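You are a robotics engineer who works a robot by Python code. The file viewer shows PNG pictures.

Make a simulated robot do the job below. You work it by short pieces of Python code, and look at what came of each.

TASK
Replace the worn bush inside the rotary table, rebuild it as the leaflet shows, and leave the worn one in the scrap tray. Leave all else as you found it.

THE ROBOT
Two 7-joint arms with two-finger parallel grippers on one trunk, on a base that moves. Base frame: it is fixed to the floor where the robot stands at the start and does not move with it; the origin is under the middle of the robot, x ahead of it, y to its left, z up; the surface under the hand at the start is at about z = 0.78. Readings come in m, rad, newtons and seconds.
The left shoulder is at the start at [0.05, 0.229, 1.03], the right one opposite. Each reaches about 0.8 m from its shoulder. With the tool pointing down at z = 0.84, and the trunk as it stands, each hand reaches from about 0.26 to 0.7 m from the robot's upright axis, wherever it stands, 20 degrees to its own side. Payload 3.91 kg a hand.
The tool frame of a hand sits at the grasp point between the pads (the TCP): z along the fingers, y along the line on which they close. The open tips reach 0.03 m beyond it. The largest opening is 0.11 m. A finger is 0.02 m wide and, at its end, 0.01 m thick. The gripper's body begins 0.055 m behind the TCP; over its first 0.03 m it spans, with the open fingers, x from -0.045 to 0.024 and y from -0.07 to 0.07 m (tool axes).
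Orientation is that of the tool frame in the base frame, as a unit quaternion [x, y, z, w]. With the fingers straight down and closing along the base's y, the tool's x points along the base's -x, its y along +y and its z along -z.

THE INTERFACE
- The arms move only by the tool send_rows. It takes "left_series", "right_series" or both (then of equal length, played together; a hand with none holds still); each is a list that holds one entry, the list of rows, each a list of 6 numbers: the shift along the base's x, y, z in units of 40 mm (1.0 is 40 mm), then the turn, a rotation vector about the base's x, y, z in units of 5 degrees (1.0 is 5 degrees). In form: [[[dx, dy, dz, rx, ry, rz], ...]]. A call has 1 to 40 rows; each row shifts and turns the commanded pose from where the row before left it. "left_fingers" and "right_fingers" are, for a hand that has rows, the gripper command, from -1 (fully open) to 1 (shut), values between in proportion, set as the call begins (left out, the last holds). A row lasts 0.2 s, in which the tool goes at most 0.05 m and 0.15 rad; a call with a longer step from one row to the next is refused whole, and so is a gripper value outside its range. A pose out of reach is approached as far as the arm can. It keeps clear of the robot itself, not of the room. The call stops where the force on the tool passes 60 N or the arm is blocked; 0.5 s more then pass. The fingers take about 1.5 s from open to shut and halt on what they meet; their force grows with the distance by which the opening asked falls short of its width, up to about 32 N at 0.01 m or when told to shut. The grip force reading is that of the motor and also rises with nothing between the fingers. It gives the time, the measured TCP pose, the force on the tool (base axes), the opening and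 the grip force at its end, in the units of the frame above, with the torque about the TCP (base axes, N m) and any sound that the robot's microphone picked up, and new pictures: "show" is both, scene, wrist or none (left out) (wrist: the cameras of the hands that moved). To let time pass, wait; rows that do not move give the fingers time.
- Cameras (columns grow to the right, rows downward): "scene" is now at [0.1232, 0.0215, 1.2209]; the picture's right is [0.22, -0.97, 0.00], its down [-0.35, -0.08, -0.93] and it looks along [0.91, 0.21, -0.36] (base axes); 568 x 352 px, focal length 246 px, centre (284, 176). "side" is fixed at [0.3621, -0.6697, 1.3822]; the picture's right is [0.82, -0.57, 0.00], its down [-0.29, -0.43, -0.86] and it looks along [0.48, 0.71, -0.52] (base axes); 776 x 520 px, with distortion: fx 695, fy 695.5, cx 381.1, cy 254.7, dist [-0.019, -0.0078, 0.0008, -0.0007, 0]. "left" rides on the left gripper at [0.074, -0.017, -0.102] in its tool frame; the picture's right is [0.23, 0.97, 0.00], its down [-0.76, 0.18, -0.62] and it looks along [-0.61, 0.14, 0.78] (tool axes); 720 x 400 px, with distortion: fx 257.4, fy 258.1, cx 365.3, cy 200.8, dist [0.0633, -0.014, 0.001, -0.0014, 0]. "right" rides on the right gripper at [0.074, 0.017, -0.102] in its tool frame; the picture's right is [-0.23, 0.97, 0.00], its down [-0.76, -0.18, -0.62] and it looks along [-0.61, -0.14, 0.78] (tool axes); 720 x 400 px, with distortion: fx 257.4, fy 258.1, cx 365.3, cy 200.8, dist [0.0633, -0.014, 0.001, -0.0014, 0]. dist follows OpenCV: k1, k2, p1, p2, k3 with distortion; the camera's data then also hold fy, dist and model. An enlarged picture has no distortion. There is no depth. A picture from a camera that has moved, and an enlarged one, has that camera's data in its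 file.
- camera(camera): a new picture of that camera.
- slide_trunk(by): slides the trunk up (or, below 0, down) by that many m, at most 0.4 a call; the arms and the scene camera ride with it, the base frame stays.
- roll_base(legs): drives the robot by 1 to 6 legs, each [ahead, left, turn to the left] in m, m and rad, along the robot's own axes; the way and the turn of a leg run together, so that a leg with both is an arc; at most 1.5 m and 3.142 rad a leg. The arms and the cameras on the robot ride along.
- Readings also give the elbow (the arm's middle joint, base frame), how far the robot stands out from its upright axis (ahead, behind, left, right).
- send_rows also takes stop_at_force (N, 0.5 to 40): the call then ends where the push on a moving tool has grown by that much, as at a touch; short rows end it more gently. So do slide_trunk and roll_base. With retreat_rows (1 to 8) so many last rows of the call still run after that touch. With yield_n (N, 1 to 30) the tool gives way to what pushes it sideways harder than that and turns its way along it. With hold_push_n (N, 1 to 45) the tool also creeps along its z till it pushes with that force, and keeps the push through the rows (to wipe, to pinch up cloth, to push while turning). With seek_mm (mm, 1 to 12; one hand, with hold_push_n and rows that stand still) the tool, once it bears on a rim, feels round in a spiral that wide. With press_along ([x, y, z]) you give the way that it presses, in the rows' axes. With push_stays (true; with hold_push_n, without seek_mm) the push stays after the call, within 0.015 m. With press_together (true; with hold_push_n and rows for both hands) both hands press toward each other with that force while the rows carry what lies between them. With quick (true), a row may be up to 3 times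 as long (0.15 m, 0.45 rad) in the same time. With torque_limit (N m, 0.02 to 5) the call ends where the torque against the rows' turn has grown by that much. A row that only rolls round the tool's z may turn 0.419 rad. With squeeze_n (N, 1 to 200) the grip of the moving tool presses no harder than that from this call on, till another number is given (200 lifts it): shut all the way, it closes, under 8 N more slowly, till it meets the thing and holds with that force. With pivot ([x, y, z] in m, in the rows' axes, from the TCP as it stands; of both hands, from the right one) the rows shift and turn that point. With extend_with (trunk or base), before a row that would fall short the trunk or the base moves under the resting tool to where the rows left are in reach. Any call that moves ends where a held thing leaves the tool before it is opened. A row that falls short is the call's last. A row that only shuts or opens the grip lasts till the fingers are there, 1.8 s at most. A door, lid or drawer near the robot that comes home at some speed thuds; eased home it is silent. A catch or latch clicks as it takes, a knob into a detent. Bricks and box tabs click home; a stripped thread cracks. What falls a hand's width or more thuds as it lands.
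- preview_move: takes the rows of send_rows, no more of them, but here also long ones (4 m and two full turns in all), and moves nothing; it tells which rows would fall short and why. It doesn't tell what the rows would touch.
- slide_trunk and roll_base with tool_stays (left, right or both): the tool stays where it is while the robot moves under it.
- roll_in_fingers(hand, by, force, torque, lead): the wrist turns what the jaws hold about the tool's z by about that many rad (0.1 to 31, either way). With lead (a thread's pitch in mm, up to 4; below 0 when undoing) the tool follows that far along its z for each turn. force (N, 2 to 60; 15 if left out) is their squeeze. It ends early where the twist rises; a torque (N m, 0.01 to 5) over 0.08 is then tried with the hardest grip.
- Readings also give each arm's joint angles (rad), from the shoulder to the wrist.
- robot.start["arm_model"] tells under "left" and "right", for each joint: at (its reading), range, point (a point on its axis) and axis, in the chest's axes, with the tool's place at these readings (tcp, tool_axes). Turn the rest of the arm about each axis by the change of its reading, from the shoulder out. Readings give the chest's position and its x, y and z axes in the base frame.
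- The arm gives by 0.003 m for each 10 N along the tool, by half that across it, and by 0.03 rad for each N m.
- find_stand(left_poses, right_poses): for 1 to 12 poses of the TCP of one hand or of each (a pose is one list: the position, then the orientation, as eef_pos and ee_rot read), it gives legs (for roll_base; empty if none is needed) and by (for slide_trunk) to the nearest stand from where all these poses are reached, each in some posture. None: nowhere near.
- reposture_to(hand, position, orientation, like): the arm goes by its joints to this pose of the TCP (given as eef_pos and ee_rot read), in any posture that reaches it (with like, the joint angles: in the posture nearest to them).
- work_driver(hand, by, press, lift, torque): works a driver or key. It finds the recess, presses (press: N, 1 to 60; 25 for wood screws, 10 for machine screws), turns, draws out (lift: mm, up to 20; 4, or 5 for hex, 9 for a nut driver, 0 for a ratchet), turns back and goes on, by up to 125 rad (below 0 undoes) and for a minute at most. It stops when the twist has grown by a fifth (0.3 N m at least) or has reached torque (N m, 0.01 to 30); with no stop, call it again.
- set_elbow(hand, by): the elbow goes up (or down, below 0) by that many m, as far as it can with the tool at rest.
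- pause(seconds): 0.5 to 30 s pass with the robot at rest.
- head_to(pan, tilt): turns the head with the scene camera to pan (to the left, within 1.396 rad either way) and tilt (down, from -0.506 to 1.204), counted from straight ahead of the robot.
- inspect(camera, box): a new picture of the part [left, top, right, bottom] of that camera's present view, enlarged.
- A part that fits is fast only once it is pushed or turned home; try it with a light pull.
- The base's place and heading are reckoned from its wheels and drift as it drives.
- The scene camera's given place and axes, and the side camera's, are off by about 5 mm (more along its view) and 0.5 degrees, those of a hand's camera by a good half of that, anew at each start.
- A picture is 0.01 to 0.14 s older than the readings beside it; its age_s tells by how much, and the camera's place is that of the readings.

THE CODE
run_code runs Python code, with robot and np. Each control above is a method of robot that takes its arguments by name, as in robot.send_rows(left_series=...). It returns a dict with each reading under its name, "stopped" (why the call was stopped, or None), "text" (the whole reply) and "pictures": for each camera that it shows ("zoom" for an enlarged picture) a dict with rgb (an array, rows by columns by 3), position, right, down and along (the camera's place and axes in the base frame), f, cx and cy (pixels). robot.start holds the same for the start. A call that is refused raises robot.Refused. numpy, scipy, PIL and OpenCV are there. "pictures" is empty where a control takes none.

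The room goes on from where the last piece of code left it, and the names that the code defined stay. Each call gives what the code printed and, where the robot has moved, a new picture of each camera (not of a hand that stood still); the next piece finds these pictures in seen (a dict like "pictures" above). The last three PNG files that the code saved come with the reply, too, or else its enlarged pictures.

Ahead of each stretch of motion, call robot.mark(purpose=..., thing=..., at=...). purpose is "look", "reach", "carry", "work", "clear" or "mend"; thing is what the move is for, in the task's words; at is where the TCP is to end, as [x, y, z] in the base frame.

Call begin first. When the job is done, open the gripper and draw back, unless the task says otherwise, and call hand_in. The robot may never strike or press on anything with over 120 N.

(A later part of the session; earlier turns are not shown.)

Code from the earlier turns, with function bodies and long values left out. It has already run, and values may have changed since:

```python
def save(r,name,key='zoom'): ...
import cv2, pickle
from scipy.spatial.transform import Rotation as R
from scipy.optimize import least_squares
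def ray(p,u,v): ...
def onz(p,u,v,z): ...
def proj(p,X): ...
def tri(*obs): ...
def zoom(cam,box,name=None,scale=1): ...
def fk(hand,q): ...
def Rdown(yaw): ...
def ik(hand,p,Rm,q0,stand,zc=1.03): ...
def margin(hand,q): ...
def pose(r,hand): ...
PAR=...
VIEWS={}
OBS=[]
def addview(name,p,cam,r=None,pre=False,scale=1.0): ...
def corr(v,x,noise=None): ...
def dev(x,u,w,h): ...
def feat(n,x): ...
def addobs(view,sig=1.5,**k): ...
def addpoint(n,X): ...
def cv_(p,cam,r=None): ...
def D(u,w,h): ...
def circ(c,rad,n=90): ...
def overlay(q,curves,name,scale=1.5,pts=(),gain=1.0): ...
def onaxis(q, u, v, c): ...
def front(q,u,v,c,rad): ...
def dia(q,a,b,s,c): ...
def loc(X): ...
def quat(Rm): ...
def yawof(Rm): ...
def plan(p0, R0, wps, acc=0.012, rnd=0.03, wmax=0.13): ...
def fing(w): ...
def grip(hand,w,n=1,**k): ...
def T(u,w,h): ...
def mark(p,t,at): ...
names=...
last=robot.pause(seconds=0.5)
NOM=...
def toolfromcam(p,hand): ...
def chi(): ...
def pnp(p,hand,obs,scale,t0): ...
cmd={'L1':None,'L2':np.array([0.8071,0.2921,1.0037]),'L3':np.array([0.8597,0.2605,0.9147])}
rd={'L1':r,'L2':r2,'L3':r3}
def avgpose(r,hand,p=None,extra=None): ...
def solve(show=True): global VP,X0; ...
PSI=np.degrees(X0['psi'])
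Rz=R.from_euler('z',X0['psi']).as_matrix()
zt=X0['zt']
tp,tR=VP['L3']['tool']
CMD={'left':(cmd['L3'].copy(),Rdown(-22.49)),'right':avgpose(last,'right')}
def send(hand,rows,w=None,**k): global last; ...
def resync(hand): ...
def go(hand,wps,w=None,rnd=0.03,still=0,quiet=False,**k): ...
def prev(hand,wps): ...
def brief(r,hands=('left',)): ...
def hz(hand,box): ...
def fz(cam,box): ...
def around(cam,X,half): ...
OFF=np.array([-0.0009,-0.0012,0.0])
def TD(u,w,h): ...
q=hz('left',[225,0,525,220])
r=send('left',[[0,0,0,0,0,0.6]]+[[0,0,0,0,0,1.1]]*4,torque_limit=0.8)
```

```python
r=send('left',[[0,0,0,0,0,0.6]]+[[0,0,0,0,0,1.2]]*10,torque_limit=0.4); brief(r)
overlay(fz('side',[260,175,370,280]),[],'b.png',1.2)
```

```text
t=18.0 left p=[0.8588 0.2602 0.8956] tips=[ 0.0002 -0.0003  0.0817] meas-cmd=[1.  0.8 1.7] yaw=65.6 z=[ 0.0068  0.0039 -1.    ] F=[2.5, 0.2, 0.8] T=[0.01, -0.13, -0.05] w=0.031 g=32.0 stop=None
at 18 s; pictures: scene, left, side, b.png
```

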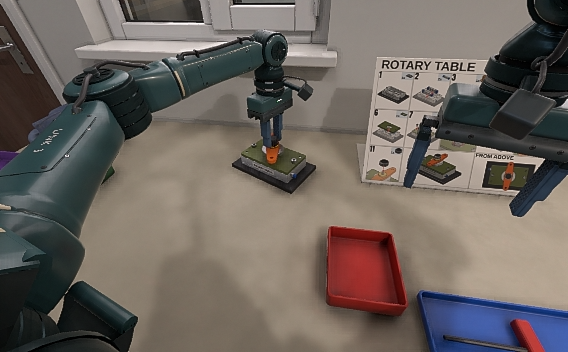

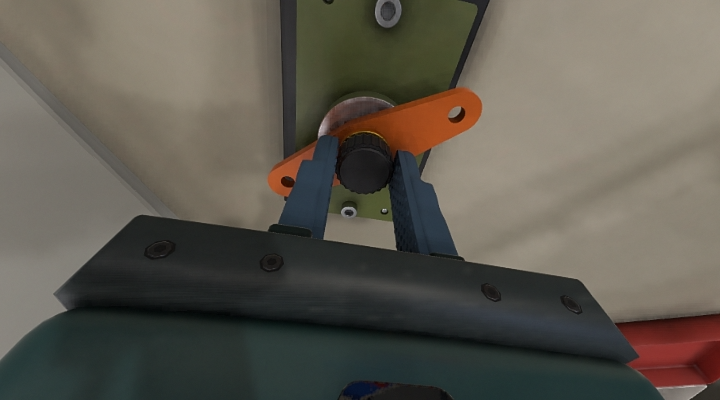

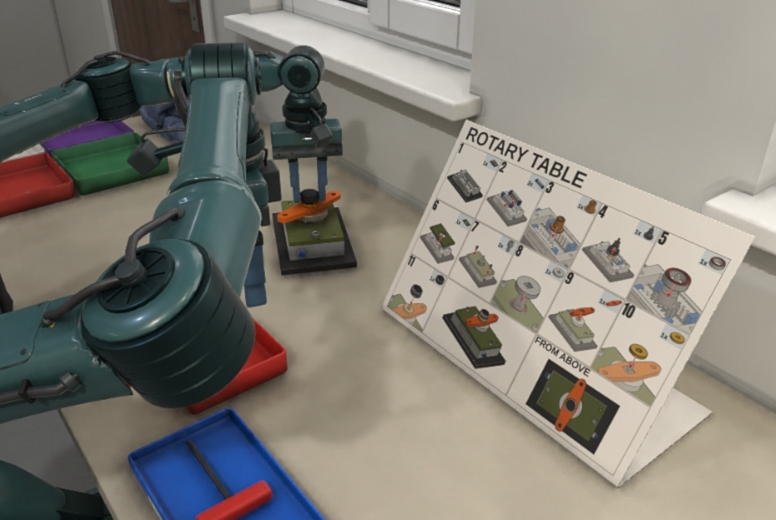

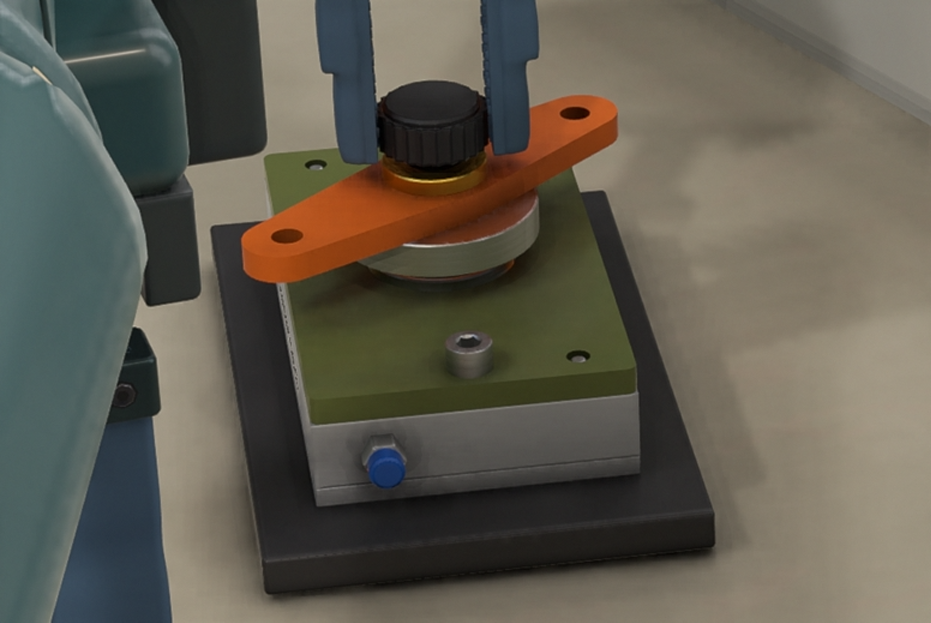

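```python
q=hz('left',[225,0,525,220]); overlay(q,[circ(D(0,0,X0['hk']),0.013)],'a.png',2,[feat(n,X0) for n in names],gain=1.2); L4=q
last=robot.roll_in_fingers(hand='left',by=-12.5,force=15,lead=-1.25); resync('left'); brief(last)
S3=fz('side',[285,178,345,223]); overlay(S3,[circ(D(0,0,X0['hk']),0.013)],'b.png',1.5,gain=1.3)
```

```text
t=74.2 left p=[0.8591 0.261  0.8968] tips=[ 0.0002 -0.0001  0.0829] meas-cmd=[0. 0. 0.] yaw=62.1 z=[-0.0015 -0.0167 -0.9999] F=[-0.1, -0.1, 0.7] T=[-0.01, 0.02, 0.02] w=0.0481 g=0.1 stop=None
  >> left_mean force: [-0.04, 0.03, 0.07] | fingers rolled: -12.497 | strokes: 5
at 74 s; pictures: scene, left, side, a.png, b.png
```

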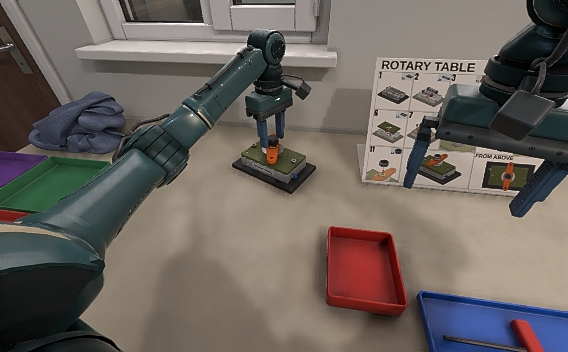

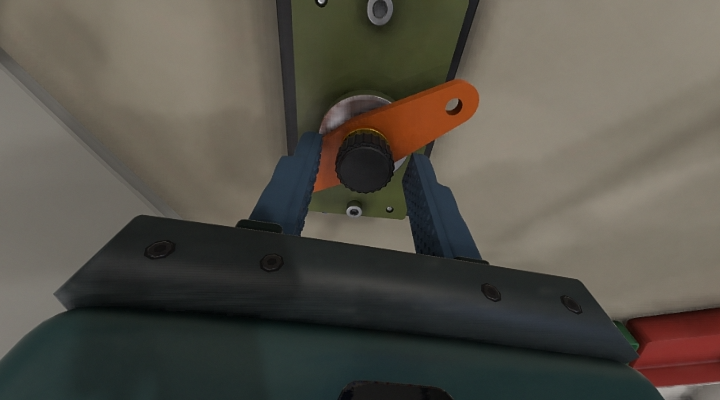

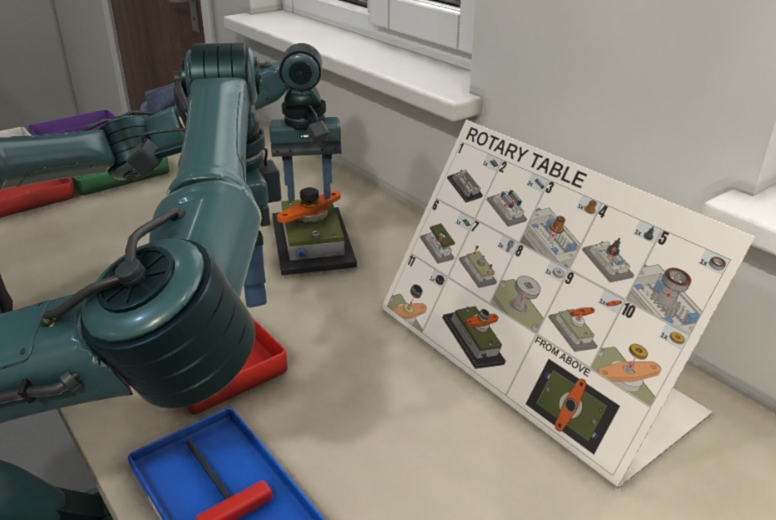

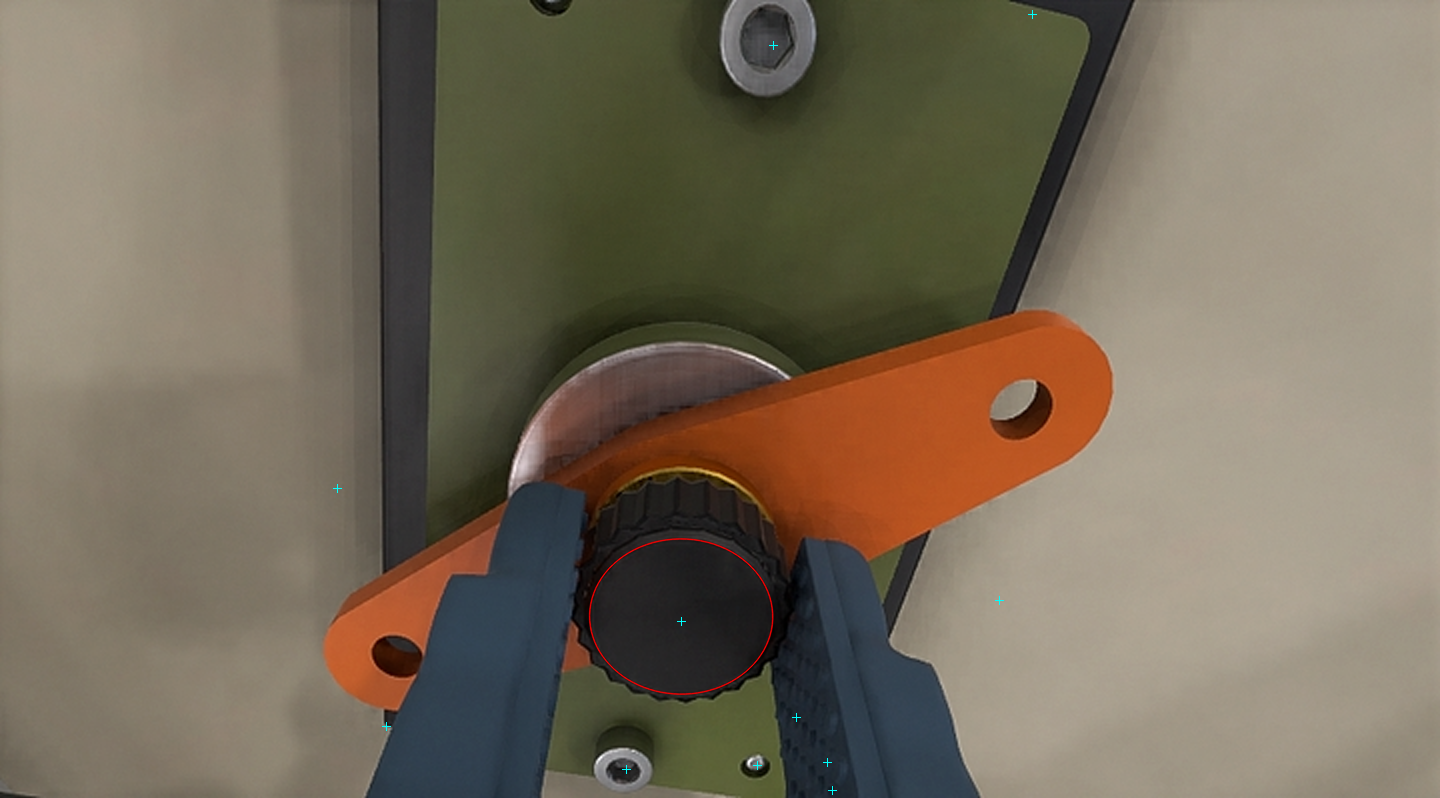

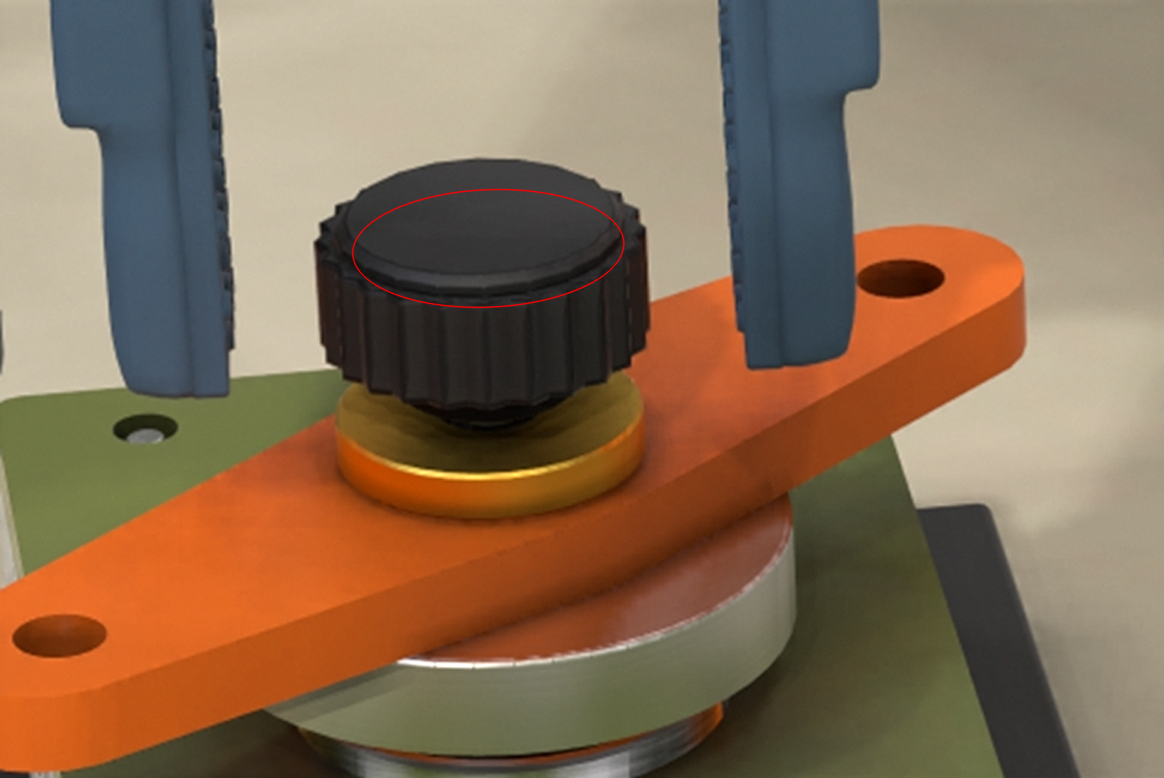

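```python
print(last['text'])
```

```text
time: 74.2
left_eef_pos: [0.8597, 0.261, 0.8963]
left_ee_rot: [-0.515, 0.857, -0.007, -0.005]
left_contact_force: [-0.1, -0.1, 0.7]
left_mean force: [-0.04, 0.03, 0.07]
left_torque: [-0.01, 0.02, 0.02]
left_width: 0.0481
left_gripper_force: 0.1
left_joint angles: [1.288, 0.536, -0.74, 1.086, 1.0, -2.009, 1.632]
left_elbow: [0.6155, 0.391, 0.9687]
right_eef_pos: [0.6059, -0.0572, 1.0016]
right_ee_rot: [0.116, 0.993, 0.0, 0.0]
right_contact_force: [0.3, -0.9, 0.2]
right_mean force: [0.14, 0.1, -0.03]
right_torque: [0.01, 0.0, 0.0]
right_width: 0.11
right_gripper_force: 0.0
right_joint angles: [1.888, 0.438, -1.442, 1.714, -1.241, 1.782, -1.81]
right_elbow: [0.4595, -0.3067, 1.1229]
trunk travel left (down, up): [-0.25, 0.253]
robot x, y, heading: [0.2212, 0.1006, -0.231]
stands out: [0.645, 0.295, 0.447, 0.402]
chest position: [0.2206, 0.0997, 1.0298]
chest axes: [[0.9731, -0.2304, 0.0], [0.2304, 0.9731, 0.0], [0.0, 0.0, 1.0]]
head pan, tilt: [0.45, 0.681]
fingers rolled: -12.497
strokes: 5
at 74 s; pictures: none, as the robot has not moved
```

```python
last=robot.set_elbow(hand='left',by=0.15); resync('left'); brief(last); print(last['left_joint angles'],last['left_elbow'])
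go('left',[(TD(0,0,0.0828),Rdown(PSI),0.01)]); print(last['left_joint angles'],last['left_elbow'])
```

```text
t=76.5 left p=[0.8592 0.2609 0.897 ] tips=[ 0.0003 -0.0002  0.0831] meas-cmd=[0. 0. 0.] yaw=62.1 z=[-0.0012 -0.0172 -0.9999] F=[0.8, 0.3, -1.0] T=[0.01, -0.05, 0.02] w=0.0481 g=0.0 stop=None
[1.925, 0.628, -2.068, 1.087, 1.969, -1.456, 1.679] [0.6013, 0.4179, 1.1097]
t=79.1 left p=[0.857  0.2594 0.8987] tips=[-0.0011 -0.0018  0.0847] meas-cmd=[-0.4 -0.7  1.9] yaw=-22.4 z=[ 0.0059  0.0019 -1.    ] F=[0.3, 0.7, -0.3] T=[-0.03, -0.03, -0.02] w=0.0481 g=0.1 stop=None
[1.869, 0.649, -1.943, 1.103, 1.861, -1.51, 0.244] [0.6034, 0.4204, 1.0983]
at 79 s; pictures: scene, left, side
```

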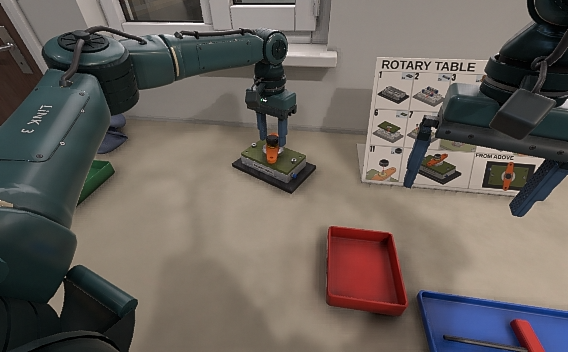

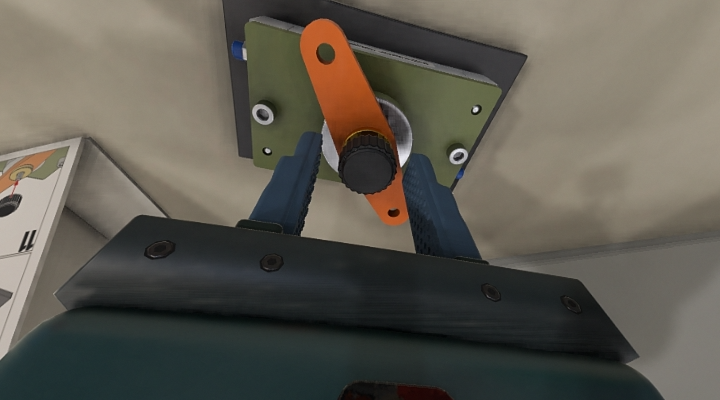

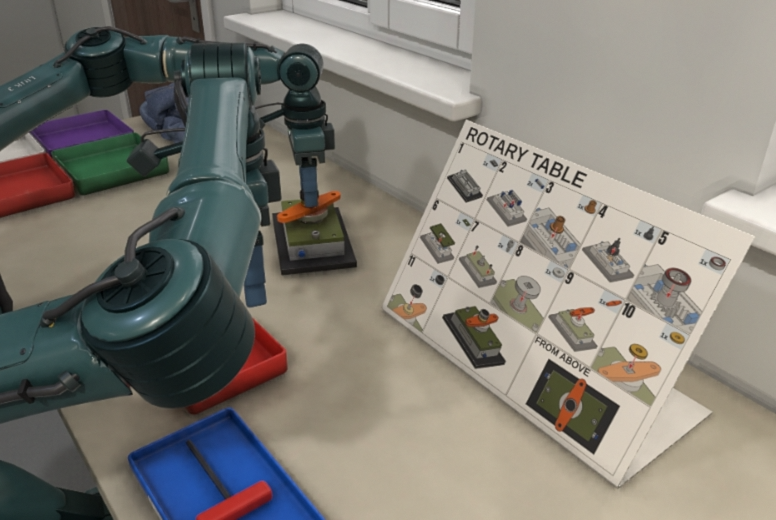

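```python
from scipy.ndimage import map_coordinates, gaussian_filter
from scipy.spatial import ConvexHull
from matplotlib.path import Path as _P
```

```text
Traceback (most recent call last):
  File "code34", line 4, in <module>
    from matplotlib.path import Path as _P
ModuleNotFoundError: No module named 'matplotlib'
at 79 s; pictures: none, as the robot has not moved
```

```python
from scipy.ndimage import map_coordinates, gaussian_filter
def seg(a,b,n=30,m=0.06): return np.array(a)+(np.array(b)-np.array(a))*np.linspace(m,1-m,n)[:,None]
def rect(u,w,h,n=30,sides='NFRL'):
    e={'N':(D(-u,-w,h),D(-u,w,h)),'F':(D(u,-w,h),D(u,w,h)),'R':(D(-u,-w,h),D(u,-w,h)),'L':(D(-u,w,h),D(u,w,h))}
    return [seg(*e[s],n) for s in sides]
def fingermask(q,extra=()):
    m=np.zeros(q['rgb'].shape[:2],np.uint8)
    if 'tool' in q:
        tp,tR=q['tool']; w=q['w']/2
        boxes=[[tp+tR@np.array([x,s*y,z]) for x in(-.0115,.0115) for y,z in((w-.001,.031),(w+.012,.031),(w-.001,-.05),(w+.024,-.05),(w+.018,.005))] for s in(-1,1)]
        boxes.append([tp+tR@np.array([x,y,z]) for x in(-.045,.026) for y in(-.08,.08) for z in(-.053,-.07)])
    else: boxes=[]
    for b in list(boxes)+list(extra):
        uv=np.clip(proj(q,np.array(b)),-5000,5000); cv2.fillConvexPoly(m,cv2.convexHull(uv.astype(np.int32)),1)
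    return cv2.dilate(m,np.ones((5,5),np.uint8))
def edges(q,curves,win,mask=None,thr=2.5):
    im=q.setdefault('sm',gaussian_filter(np.sqrt(q['rgb'].astype(float)*255),(0.8,0.8,0))); Hh,Ww=im.shape[:2]; out=[]
    t=np.arange(-win,win+.01,0.25)
    for ci,c in enumerate(curves):
        uv=proj(q,c); tg=np.gradient(uv,axis=0); tg/=np.linalg.norm(tg,axis=1)[:,None]+1e-9; nn=np.c_[-tg[:,1],tg[:,0]]
        for i in range(len(uv)):
            P_=uv[i]+t[:,None]*nn[i]
            if P_.min()<2 or P_[:,0].max()>Ww-3 or P_[:,1].max()>Hh-3: continue
            if mask is not None and mask[P_[:,1].astype(int),P_[:,0].astype(int)].any(): continue
            pr=np.mean([np.stack([map_coordinates(im[...,k],[P_[:,1]+o*tg[i,1]-.5,P_[:,0]+o*tg[i,0]-.5],order=1) for k in range(3)],1) for o in(-1,0,1)],0)
            g=np.convolve(np.linalg.norm(np.gradient(pr,0.25,axis=0),axis=1),np.ones(5)/5,'same'); j=np.argmax(g*np.exp(-0.5*(t/win)**2))
            if g[j]>thr and 2<j<len(t)-3: out.append((ci,i,P_[j],nn[i]))
    return out
def fit_tool(q,curves,extra=(),wins=(9,5,3),show=True):
    v=q['raw']; z=np.zeros(6)
    for win in wins:
        E=edges(q,curves,win,fingermask(q,extra)); Xs=np.array([curves[e[0]][e[1]] for e in E]); U=np.array([e[2] for e in E]); N=np.array([e[3] for e in E])
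        def res(z):
            d=((proj(corr(v,X0,z),Xs)-U)*N).sum(1)/0.7; return np.r_[np.sign(d)*np.sqrt(np.log1p(d*d))*0.7,z[:3]/0.0012,z[3:]/0.002]
        z=least_squares(res,z,x_scale=0.001).x; q.update(corr(v,X0,z))
    d=((proj(q,Xs)-U)*N).sum(1); tp,tR=q['tool']; q['E']=E; q['d']=d
    if show: print(f"fit: tips={loc(tp+tR[:,2]*0.03)*1e3} yaw={yawof(tR):.2f} zaxis(dev)={Rz.T@tR[:,2]} n={len(E)} med={np.median(abs(d)):.2f}px true-cmd={Rz.T@(tp+tR[:,2]*0.03-CMD[v['cam']][0]-CMD[v['cam']][1][:,2]*0.03)*1e3}")
    return q
def fit_part(q,fn,x0,sig,wins=(10,5,3),extra=(),mask=True,thr=2.5):
    x0=np.array(x0,float); sig=np.array(sig,float); x=x0.copy(); mk=fingermask(q,extra) if mask else None
    for win in wins:
        E=edges(q,fn(x),win,mk,thr); U=np.array([e[2] for e in E]); N=np.array([e[3] for e in E])
        def dd(x):
            c=fn(x); return ((proj(q,np.array([c[e[0]][e[1]] for e in E]))-U)*N).sum(1)
        def res(x):
            d=dd(x)/0.7; return np.r_[np.sign(d)*np.sqrt(np.log1p(d*d)),(x-x0)/sig]
        x=least_squares(res,x,x_scale=sig).x
    q['pf']=(len(E),round(float(np.median(abs(dd(x)))),2)); return x
def cyl(c,rad,h0,h1): return np.r_[circ([c[0],c[1],zt+h0],rad,16),circ([c[0],c[1],zt+h1],rad,16)]
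def armbox(a): return [D(u*np.cos(a)-w*np.sin(a),u*np.sin(a)+w*np.cos(a),h) for u,w in((-.067,-.011),(-.067,.011),(.067,-.011),(.067,.011),(0,.02),(0,-.02)) for h in(.063,.073)]
def covermodel(screws=True):
    c=rect(X0['hu'],X0['hw'],X0['hc'],sides='FRL')+[circ(feat(n,X0),0.0034,20) for n in('dowelR','dowelL')]+rect(X0['pu']+.0002,X0['pw']+.0002,X0['hp']-.0008,sides='FRL')+rect(X0['pu'],X0['pw'],0.0008,sides='N')
    if screws: c+=[circ(feat(n,X0),0.0064,30) for n in('screwR','screwL')]
    return c
WB=[195,0,555,200]
q=hz('left',WB); q=fit_tool(q,covermodel(),[armbox(0.63),cyl(D(0,0,0),0.03,0.05,0.065),cyl(D(0,0,0),0.017,0.07,0.1)])
cm=covermodel()
print([round(float(np.median(q['d'][[e[0]==i for e in q['E']]])),2) for i in range(len(cm)) if any(e[0]==i for e in q['E'])])
overlay(q,cm,'a.png',2)
```

```text
fit: tips=[-0.8401 -1.482  83.791 ] yaw=-22.38 zaxis(dev)=[ 0.0032  0.0012 -1.    ] n=219 med=0.27px true-cmd=[ 0.0599 -0.282   0.991 ]
[-0.63, -0.21, 0.28, 0.29, 0.22, -0.27, 0.51, -0.25, -0.02, 0.28, 0.51]
at 79 s; pictures: a.png
```

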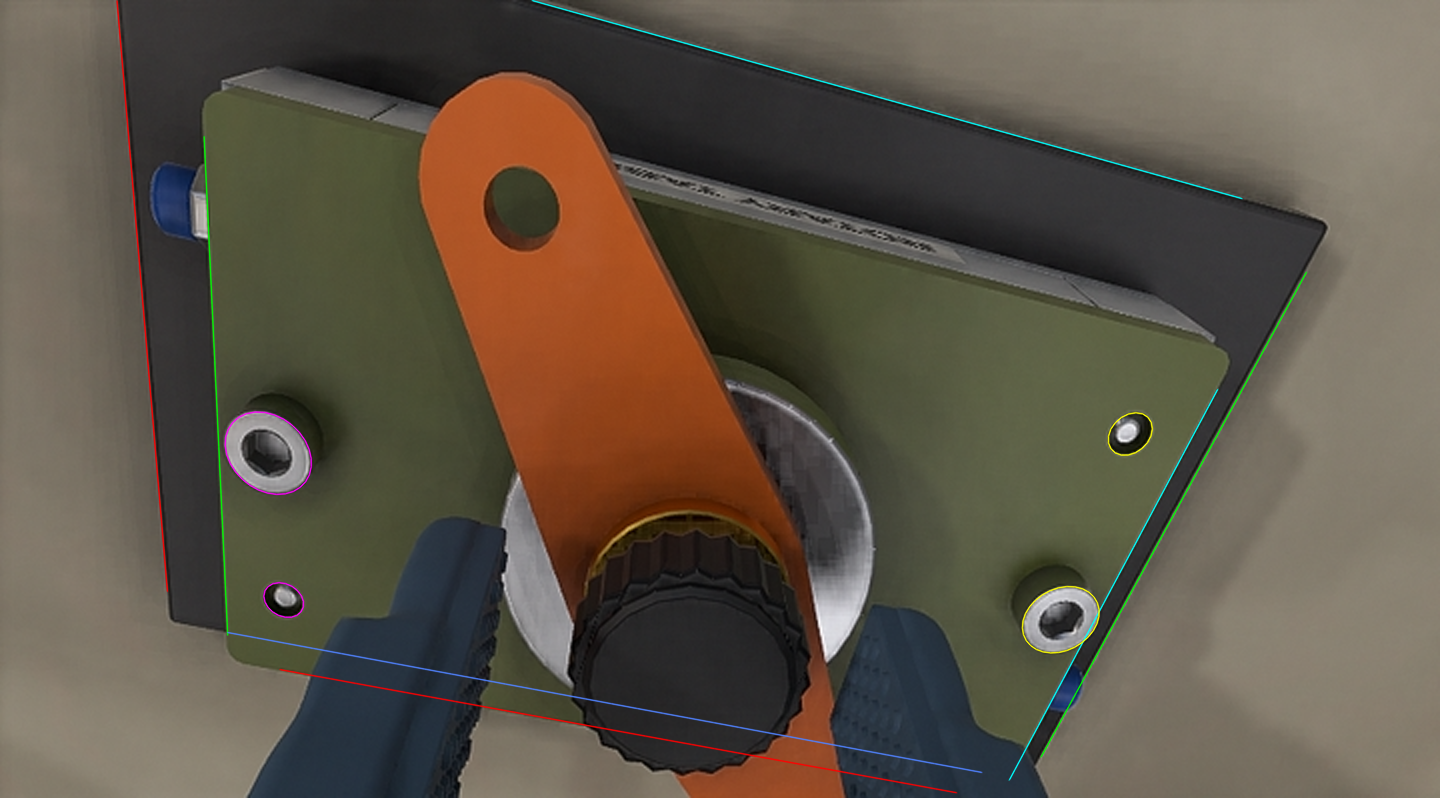

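```python
def tips(q): tp,tR=q['tool']; return loc(tp+tR[:,2]*0.03)
def sync(q):
    # take the picture's tool position as the truth for the commanded pose
    h=q['raw']['cam']; tp,tR=q['tool']; cR=CMD[h][1]; CMD[h]=(tp+tR[:,2]*0.03-cR[:,2]*0.03,cR)
sync(q)
go('left',[(T(0,0,0.0828),None,0.01)])
last=robot.roll_in_fingers(hand='left',by=-15.0,force=15,lead=-1.25); resync('left'); brief(last); print(last['left_joint angles'],last['left_elbow'])
S3=fz('side',[285,178,345,223]); overlay(S3,[circ(D(0,0,X0['hk']),0.013)],'b.png',1.5,gain=1.3)
```

```text
t=79.7 left p=[0.8597 0.262  0.8963] tips=[0.0004 0.0016 0.0824] meas-cmd=[ 0.2  1.6 -0.4] yaw=-22.2 z=[ 0.0057  0.0002 -1.    ] F=[-0.7, 0.3, -0.5] T=[-0.02, -0.02, -0.04] w=0.0481 g=0.1 stop=None
t=126.8 left p=[0.8595 0.2621 0.9052] tips=[-0.0003  0.0014  0.0913] meas-cmd=[0. 0. 0.] yaw=117.5 z=[-0.0114 -0.0002 -0.9999] F=[-0.1, 0.4, -0.6] T=[0.02, -0.01, 0.0] w=0.0308 g=15.4 stop=it has come off its thread and is still held
  >> fingers rolled: -11.868 | strokes: 5 | stopped: it has come off its thread and is still held
[1.375, 0.571, -0.894, 1.063, 1.127, -1.976, 2.628] [0.6181, 0.403, 0.9863]
at 127 s; pictures: scene, left, side, b.png
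```

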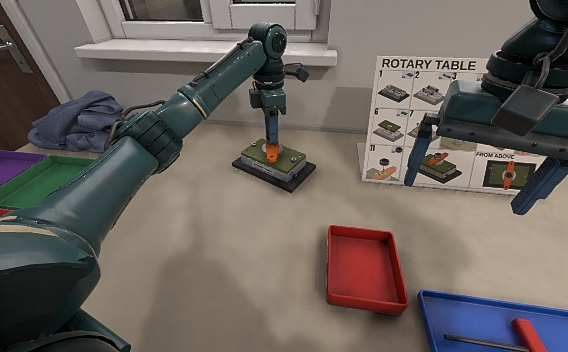

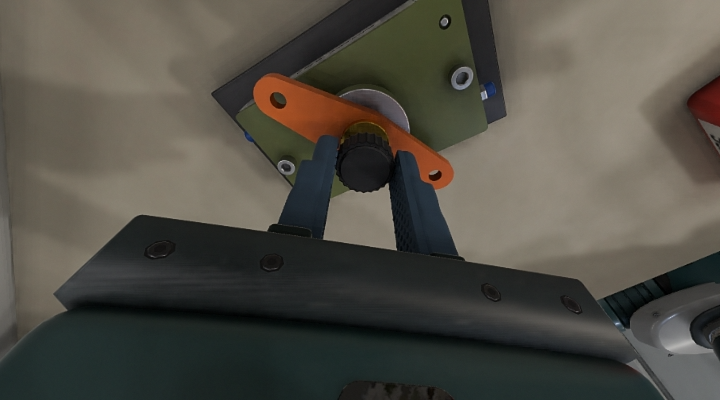

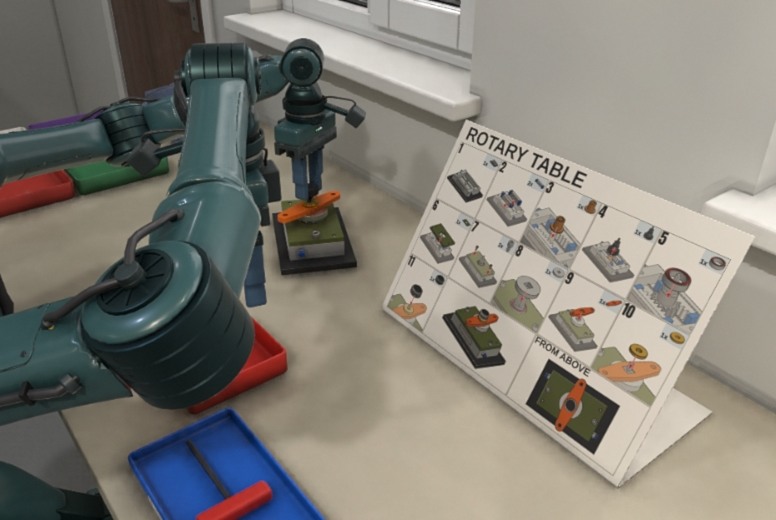

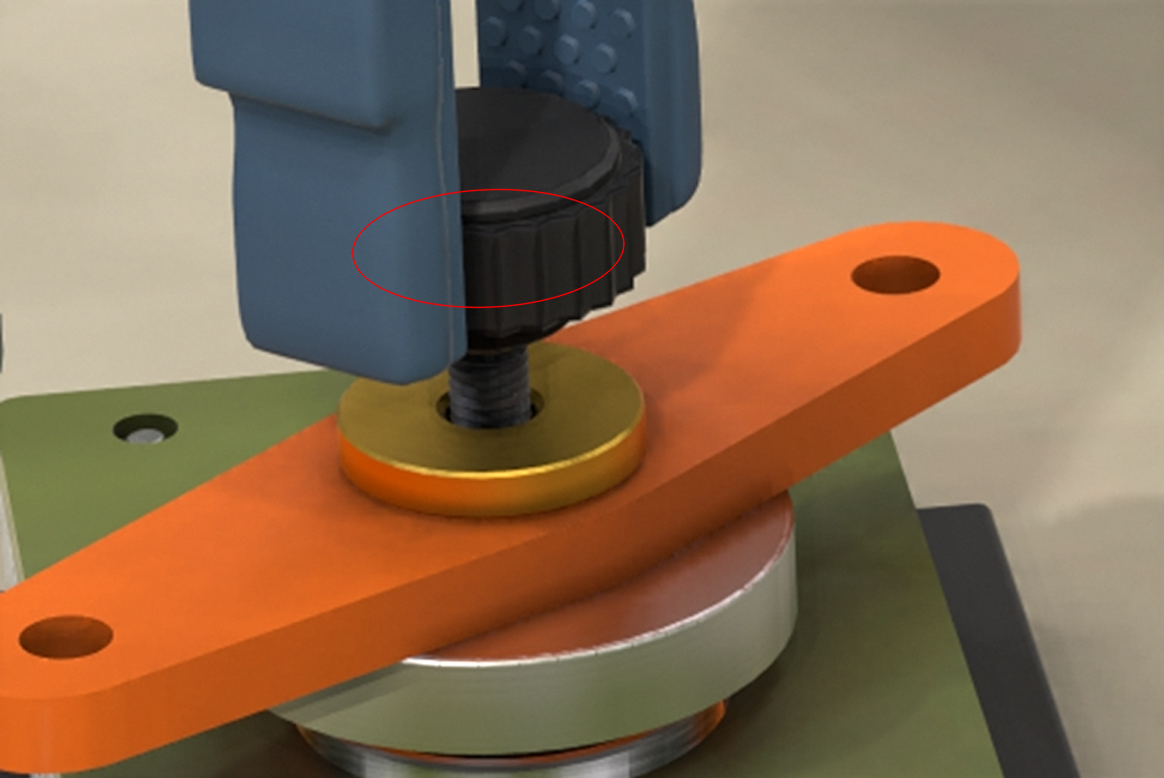

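```python
PK={'knob':(-0.13,-0.085),'washer':(-0.13,-0.02),'disc':(-0.135,0.065),'arm':(-0.12,0.165),'cover':(-0.25,0.03),'pinion':(-0.03,-0.165),'new':(-0.115,-0.165)}
p0=CMD['left'][0]
wps=[(p0+[0,0,0.03],None,0.012),(T(*PK['knob'],0.105),Rdown(PSI+20),0.035),(T(*PK['knob'],0.012),Rdown(PSI),0.03)]
prev('left',wps)
mark('carry','knob',T(*PK['knob'],0.004))
go('left',wps); print(last['left_joint angles'],last['left_elbow'])
def touch(hand,dz,f=3,step=0.002,**k):
    n=int(np.ceil(abs(dz)/step)); r=send(hand,[[0,0,-dz/n/0.04,0,0,0]]*n,stop_at_force=f,**k); brief(r,(hand,)); return r
touch('left',0.012,2.5)
overlay(around('scene',D(*PK['knob'],0.01),25),[],'a.png',1.5)
```

```text
24 every row is in reach
t=131.9 left p=[0.7052 0.2315 0.8241] tips=[-0.1309 -0.0857  0.0102] meas-cmd=[-0.8 -0.8 -1.8] yaw=-22.4 z=[-0.0026  0.0037 -1.    ] F=[0.2, -0.1, -0.5] T=[-0.01, -0.01, -0.01] w=0.0307 g=30.8 stop=None
[1.37, 0.937, -1.367, 1.878, 1.473, -1.651, 0.768] [0.5689, 0.497, 0.9922]
t=133.9 left p=[0.7054 0.2323 0.815 ] tips=[-0.131  -0.0849  0.0011] meas-cmd=[0. 0. 0.] yaw=-22.3 z=[-0.0028  0.0035 -1.    ] F=[0.5, -0.2, 0.3] T=[-0.01, -0.02, -0.03] w=0.0307 g=31.0 stop=stopped in row 6 (left hand): the force on the tool changed by as much as was asked; the commanded pose now lies on the row's line, as far along as the tool got
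  >> stopped in row 6 (left hand): the force on the tool changed by as much as was asked; the commanded pose now lies on the row's line, as far along as the tool got
at 134 s; pictures: scene, left, side, a.png
```

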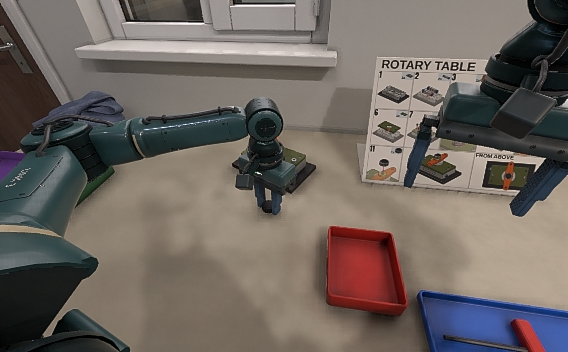

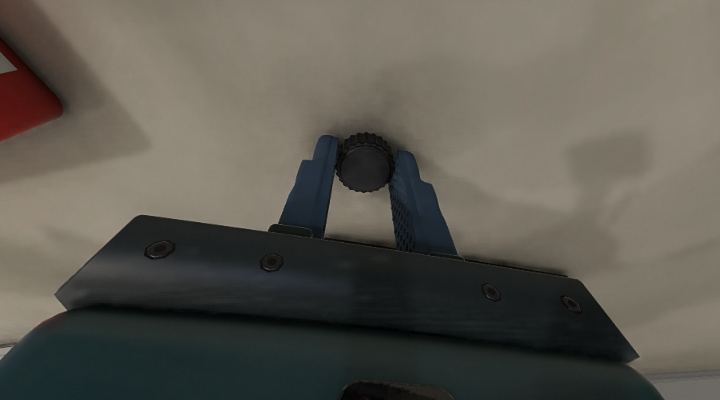

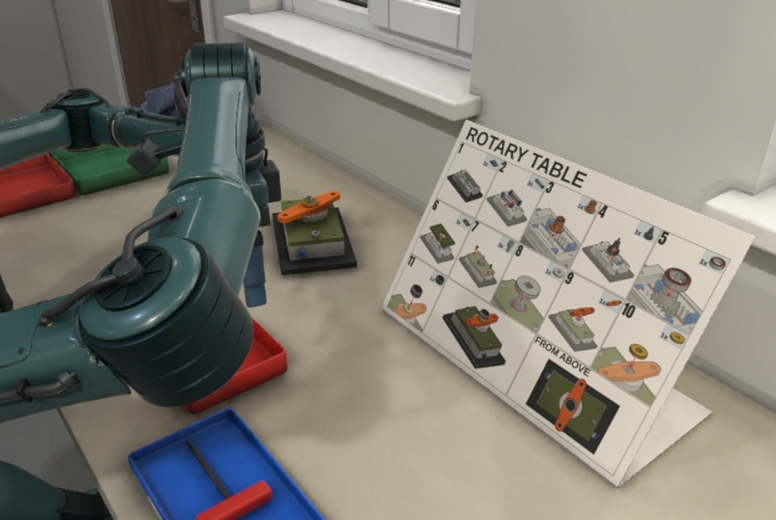

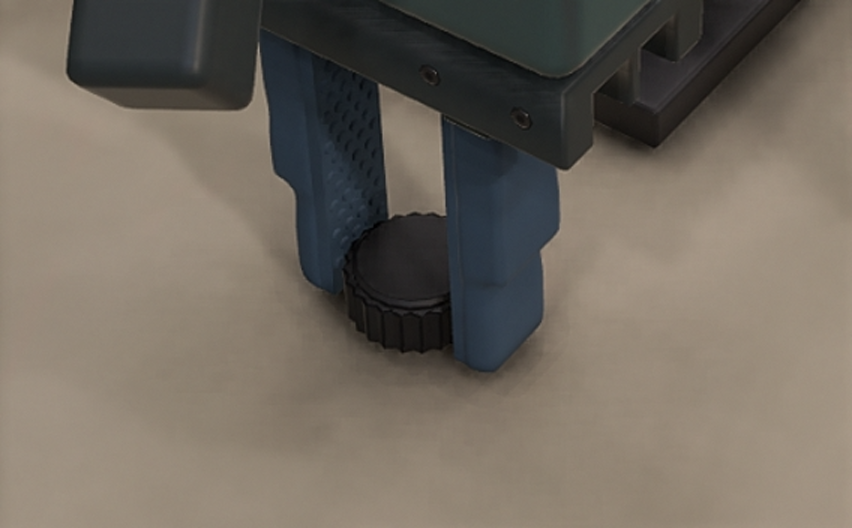

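```python
q=hz('left',[300,110,430,210]); tp,tR=q['tool']
def tcirc(q,c,rad,n=60):
    tp,tR=q['tool']; t=np.linspace(0,2*np.pi,n); return tp+(np.array(c)+rad*np.stack([np.cos(t),np.sin(t),0*t],1))@tR.T
overlay(q,[tcirc(q,[0,0,0.0165],0.013),tcirc(q,[0,0,0.018],0.016),tcirc(q,[0,0,0.029],0.016)],'a.png',1.5,gain=1.8)
s=around('scene',D(*PK['knob'],0.01),14)
overlay(s,[circ(D(-0.131,-0.085,0.0146),0.013),circ(D(-0.131,-0.085,0.002),0.016)],'b.png',2,[tp+tR@np.array([a,b*0.0163,0.03]) for a in(-.0098,.0098) for b in(-1,1)],gain=1.6)
```

```text
at 134 s; pictures: a.png, b.png
```

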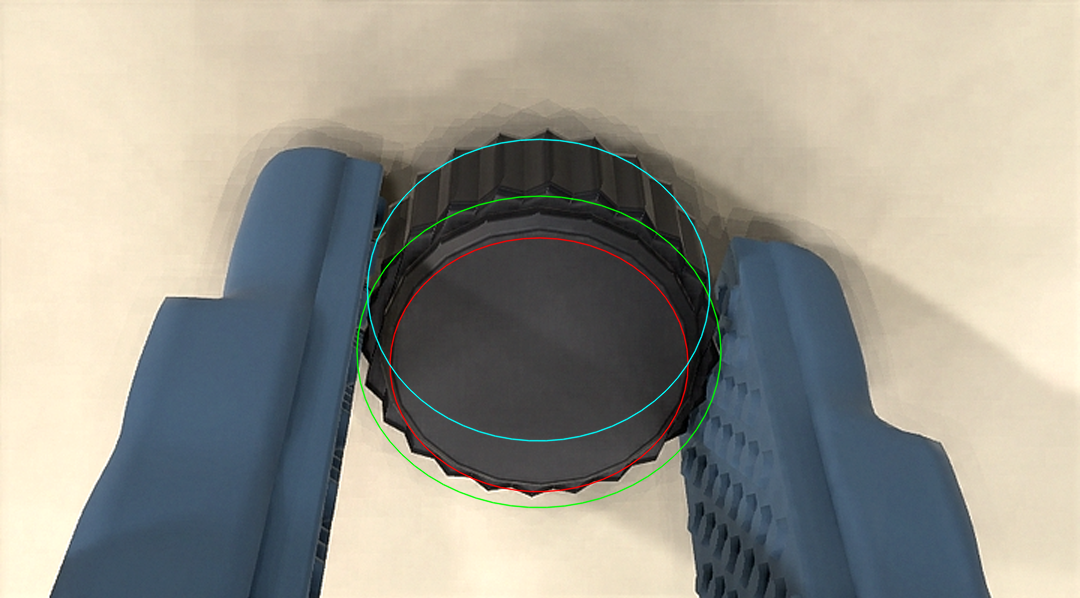

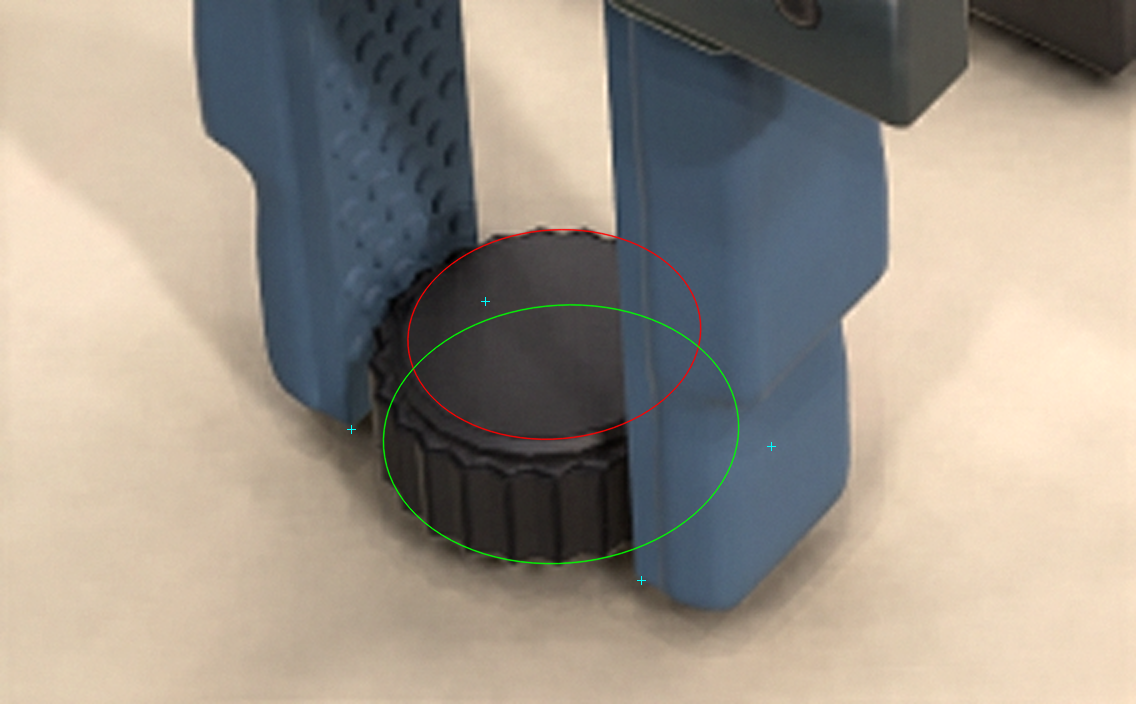

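```python
REC={'knob':(CMD['left'][0].copy(),CMD['left'][1].copy())}
mark('clear','knob',T(*PK['knob'],0.04))
grip('left',0.046)
mark('reach','washer',T(0,0,0.0728))
p0=CMD['left'][0]
go('left',[(p0+[0,0,0.04],None,0.025),(T(-0.09,-0.05,0.115),Rdown(PSI),0.035),(T(0,0,0.115),None,0.035),(T(0,0,0.086),None,0.015)],w=0.042)
print(last['left_joint angles'],last['left_elbow'])
q=hz('left',WB); q=fit_tool(q,covermodel(),[armbox(0.63),cyl(D(0,0,0),0.03,0.05,0.065)])
x=fit_part(q,lambda x:[circ(D(x[0],x[1],0.0758),x[2],60)],[0,0,0.0148],[.002,.002,.0005]); print('washer',x*1e3,q['pf'])
overlay(q,[circ(D(x[0],x[1],0.0758),x[2])]+covermodel(),'a.png',2,gain=1.2)
overlay(fz('side',[285,178,345,223]),[],'b.png',1.2,gain=1.3)
```

```text
t=134.4 left p=[0.7054 0.2323 0.815 ] tips=[-0.131  -0.0849  0.001 ] meas-cmd=[-0.  -0.  -0.1] yaw=-22.3 z=[-0.0029  0.0034 -1.    ] F=[-0.6, 0.1, -0.3] T=[0.01, -0.01, 0.02] w=0.0457 g=0.1 stop=None
  >> left_mean force: [-0.27, 0.12, -0.16]
t=137.0 left p=[0.8598 0.261  0.9005] tips=[0.0009 0.0006 0.0866] meas-cmd=[0.7 0.6 0.6] yaw=-22.8 z=[ 0.005  -0.0036 -1.    ] F=[-0.3, 1.6, 0.1] T=[0.04, 0.01, 0.01] w=0.0417 g=0.1 stop=None
[1.541, 0.663, -1.306, 1.093, 1.436, -1.772, 0.246] [0.6094, 0.4241, 1.0306]
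fit: tips=[ 0.0947  0.1131 86.3569] yaw=-22.88 zaxis(dev)=[ 0.0047 -0.0042 -1.    ] n=231 med=0.26px true-cmd=[0.0947 0.1131 0.3569]
washer [-0.1574  0.139  14.855 ] (60, 0.26)
at 137 s; pictures: scene, left, side, a.png, b.png
```

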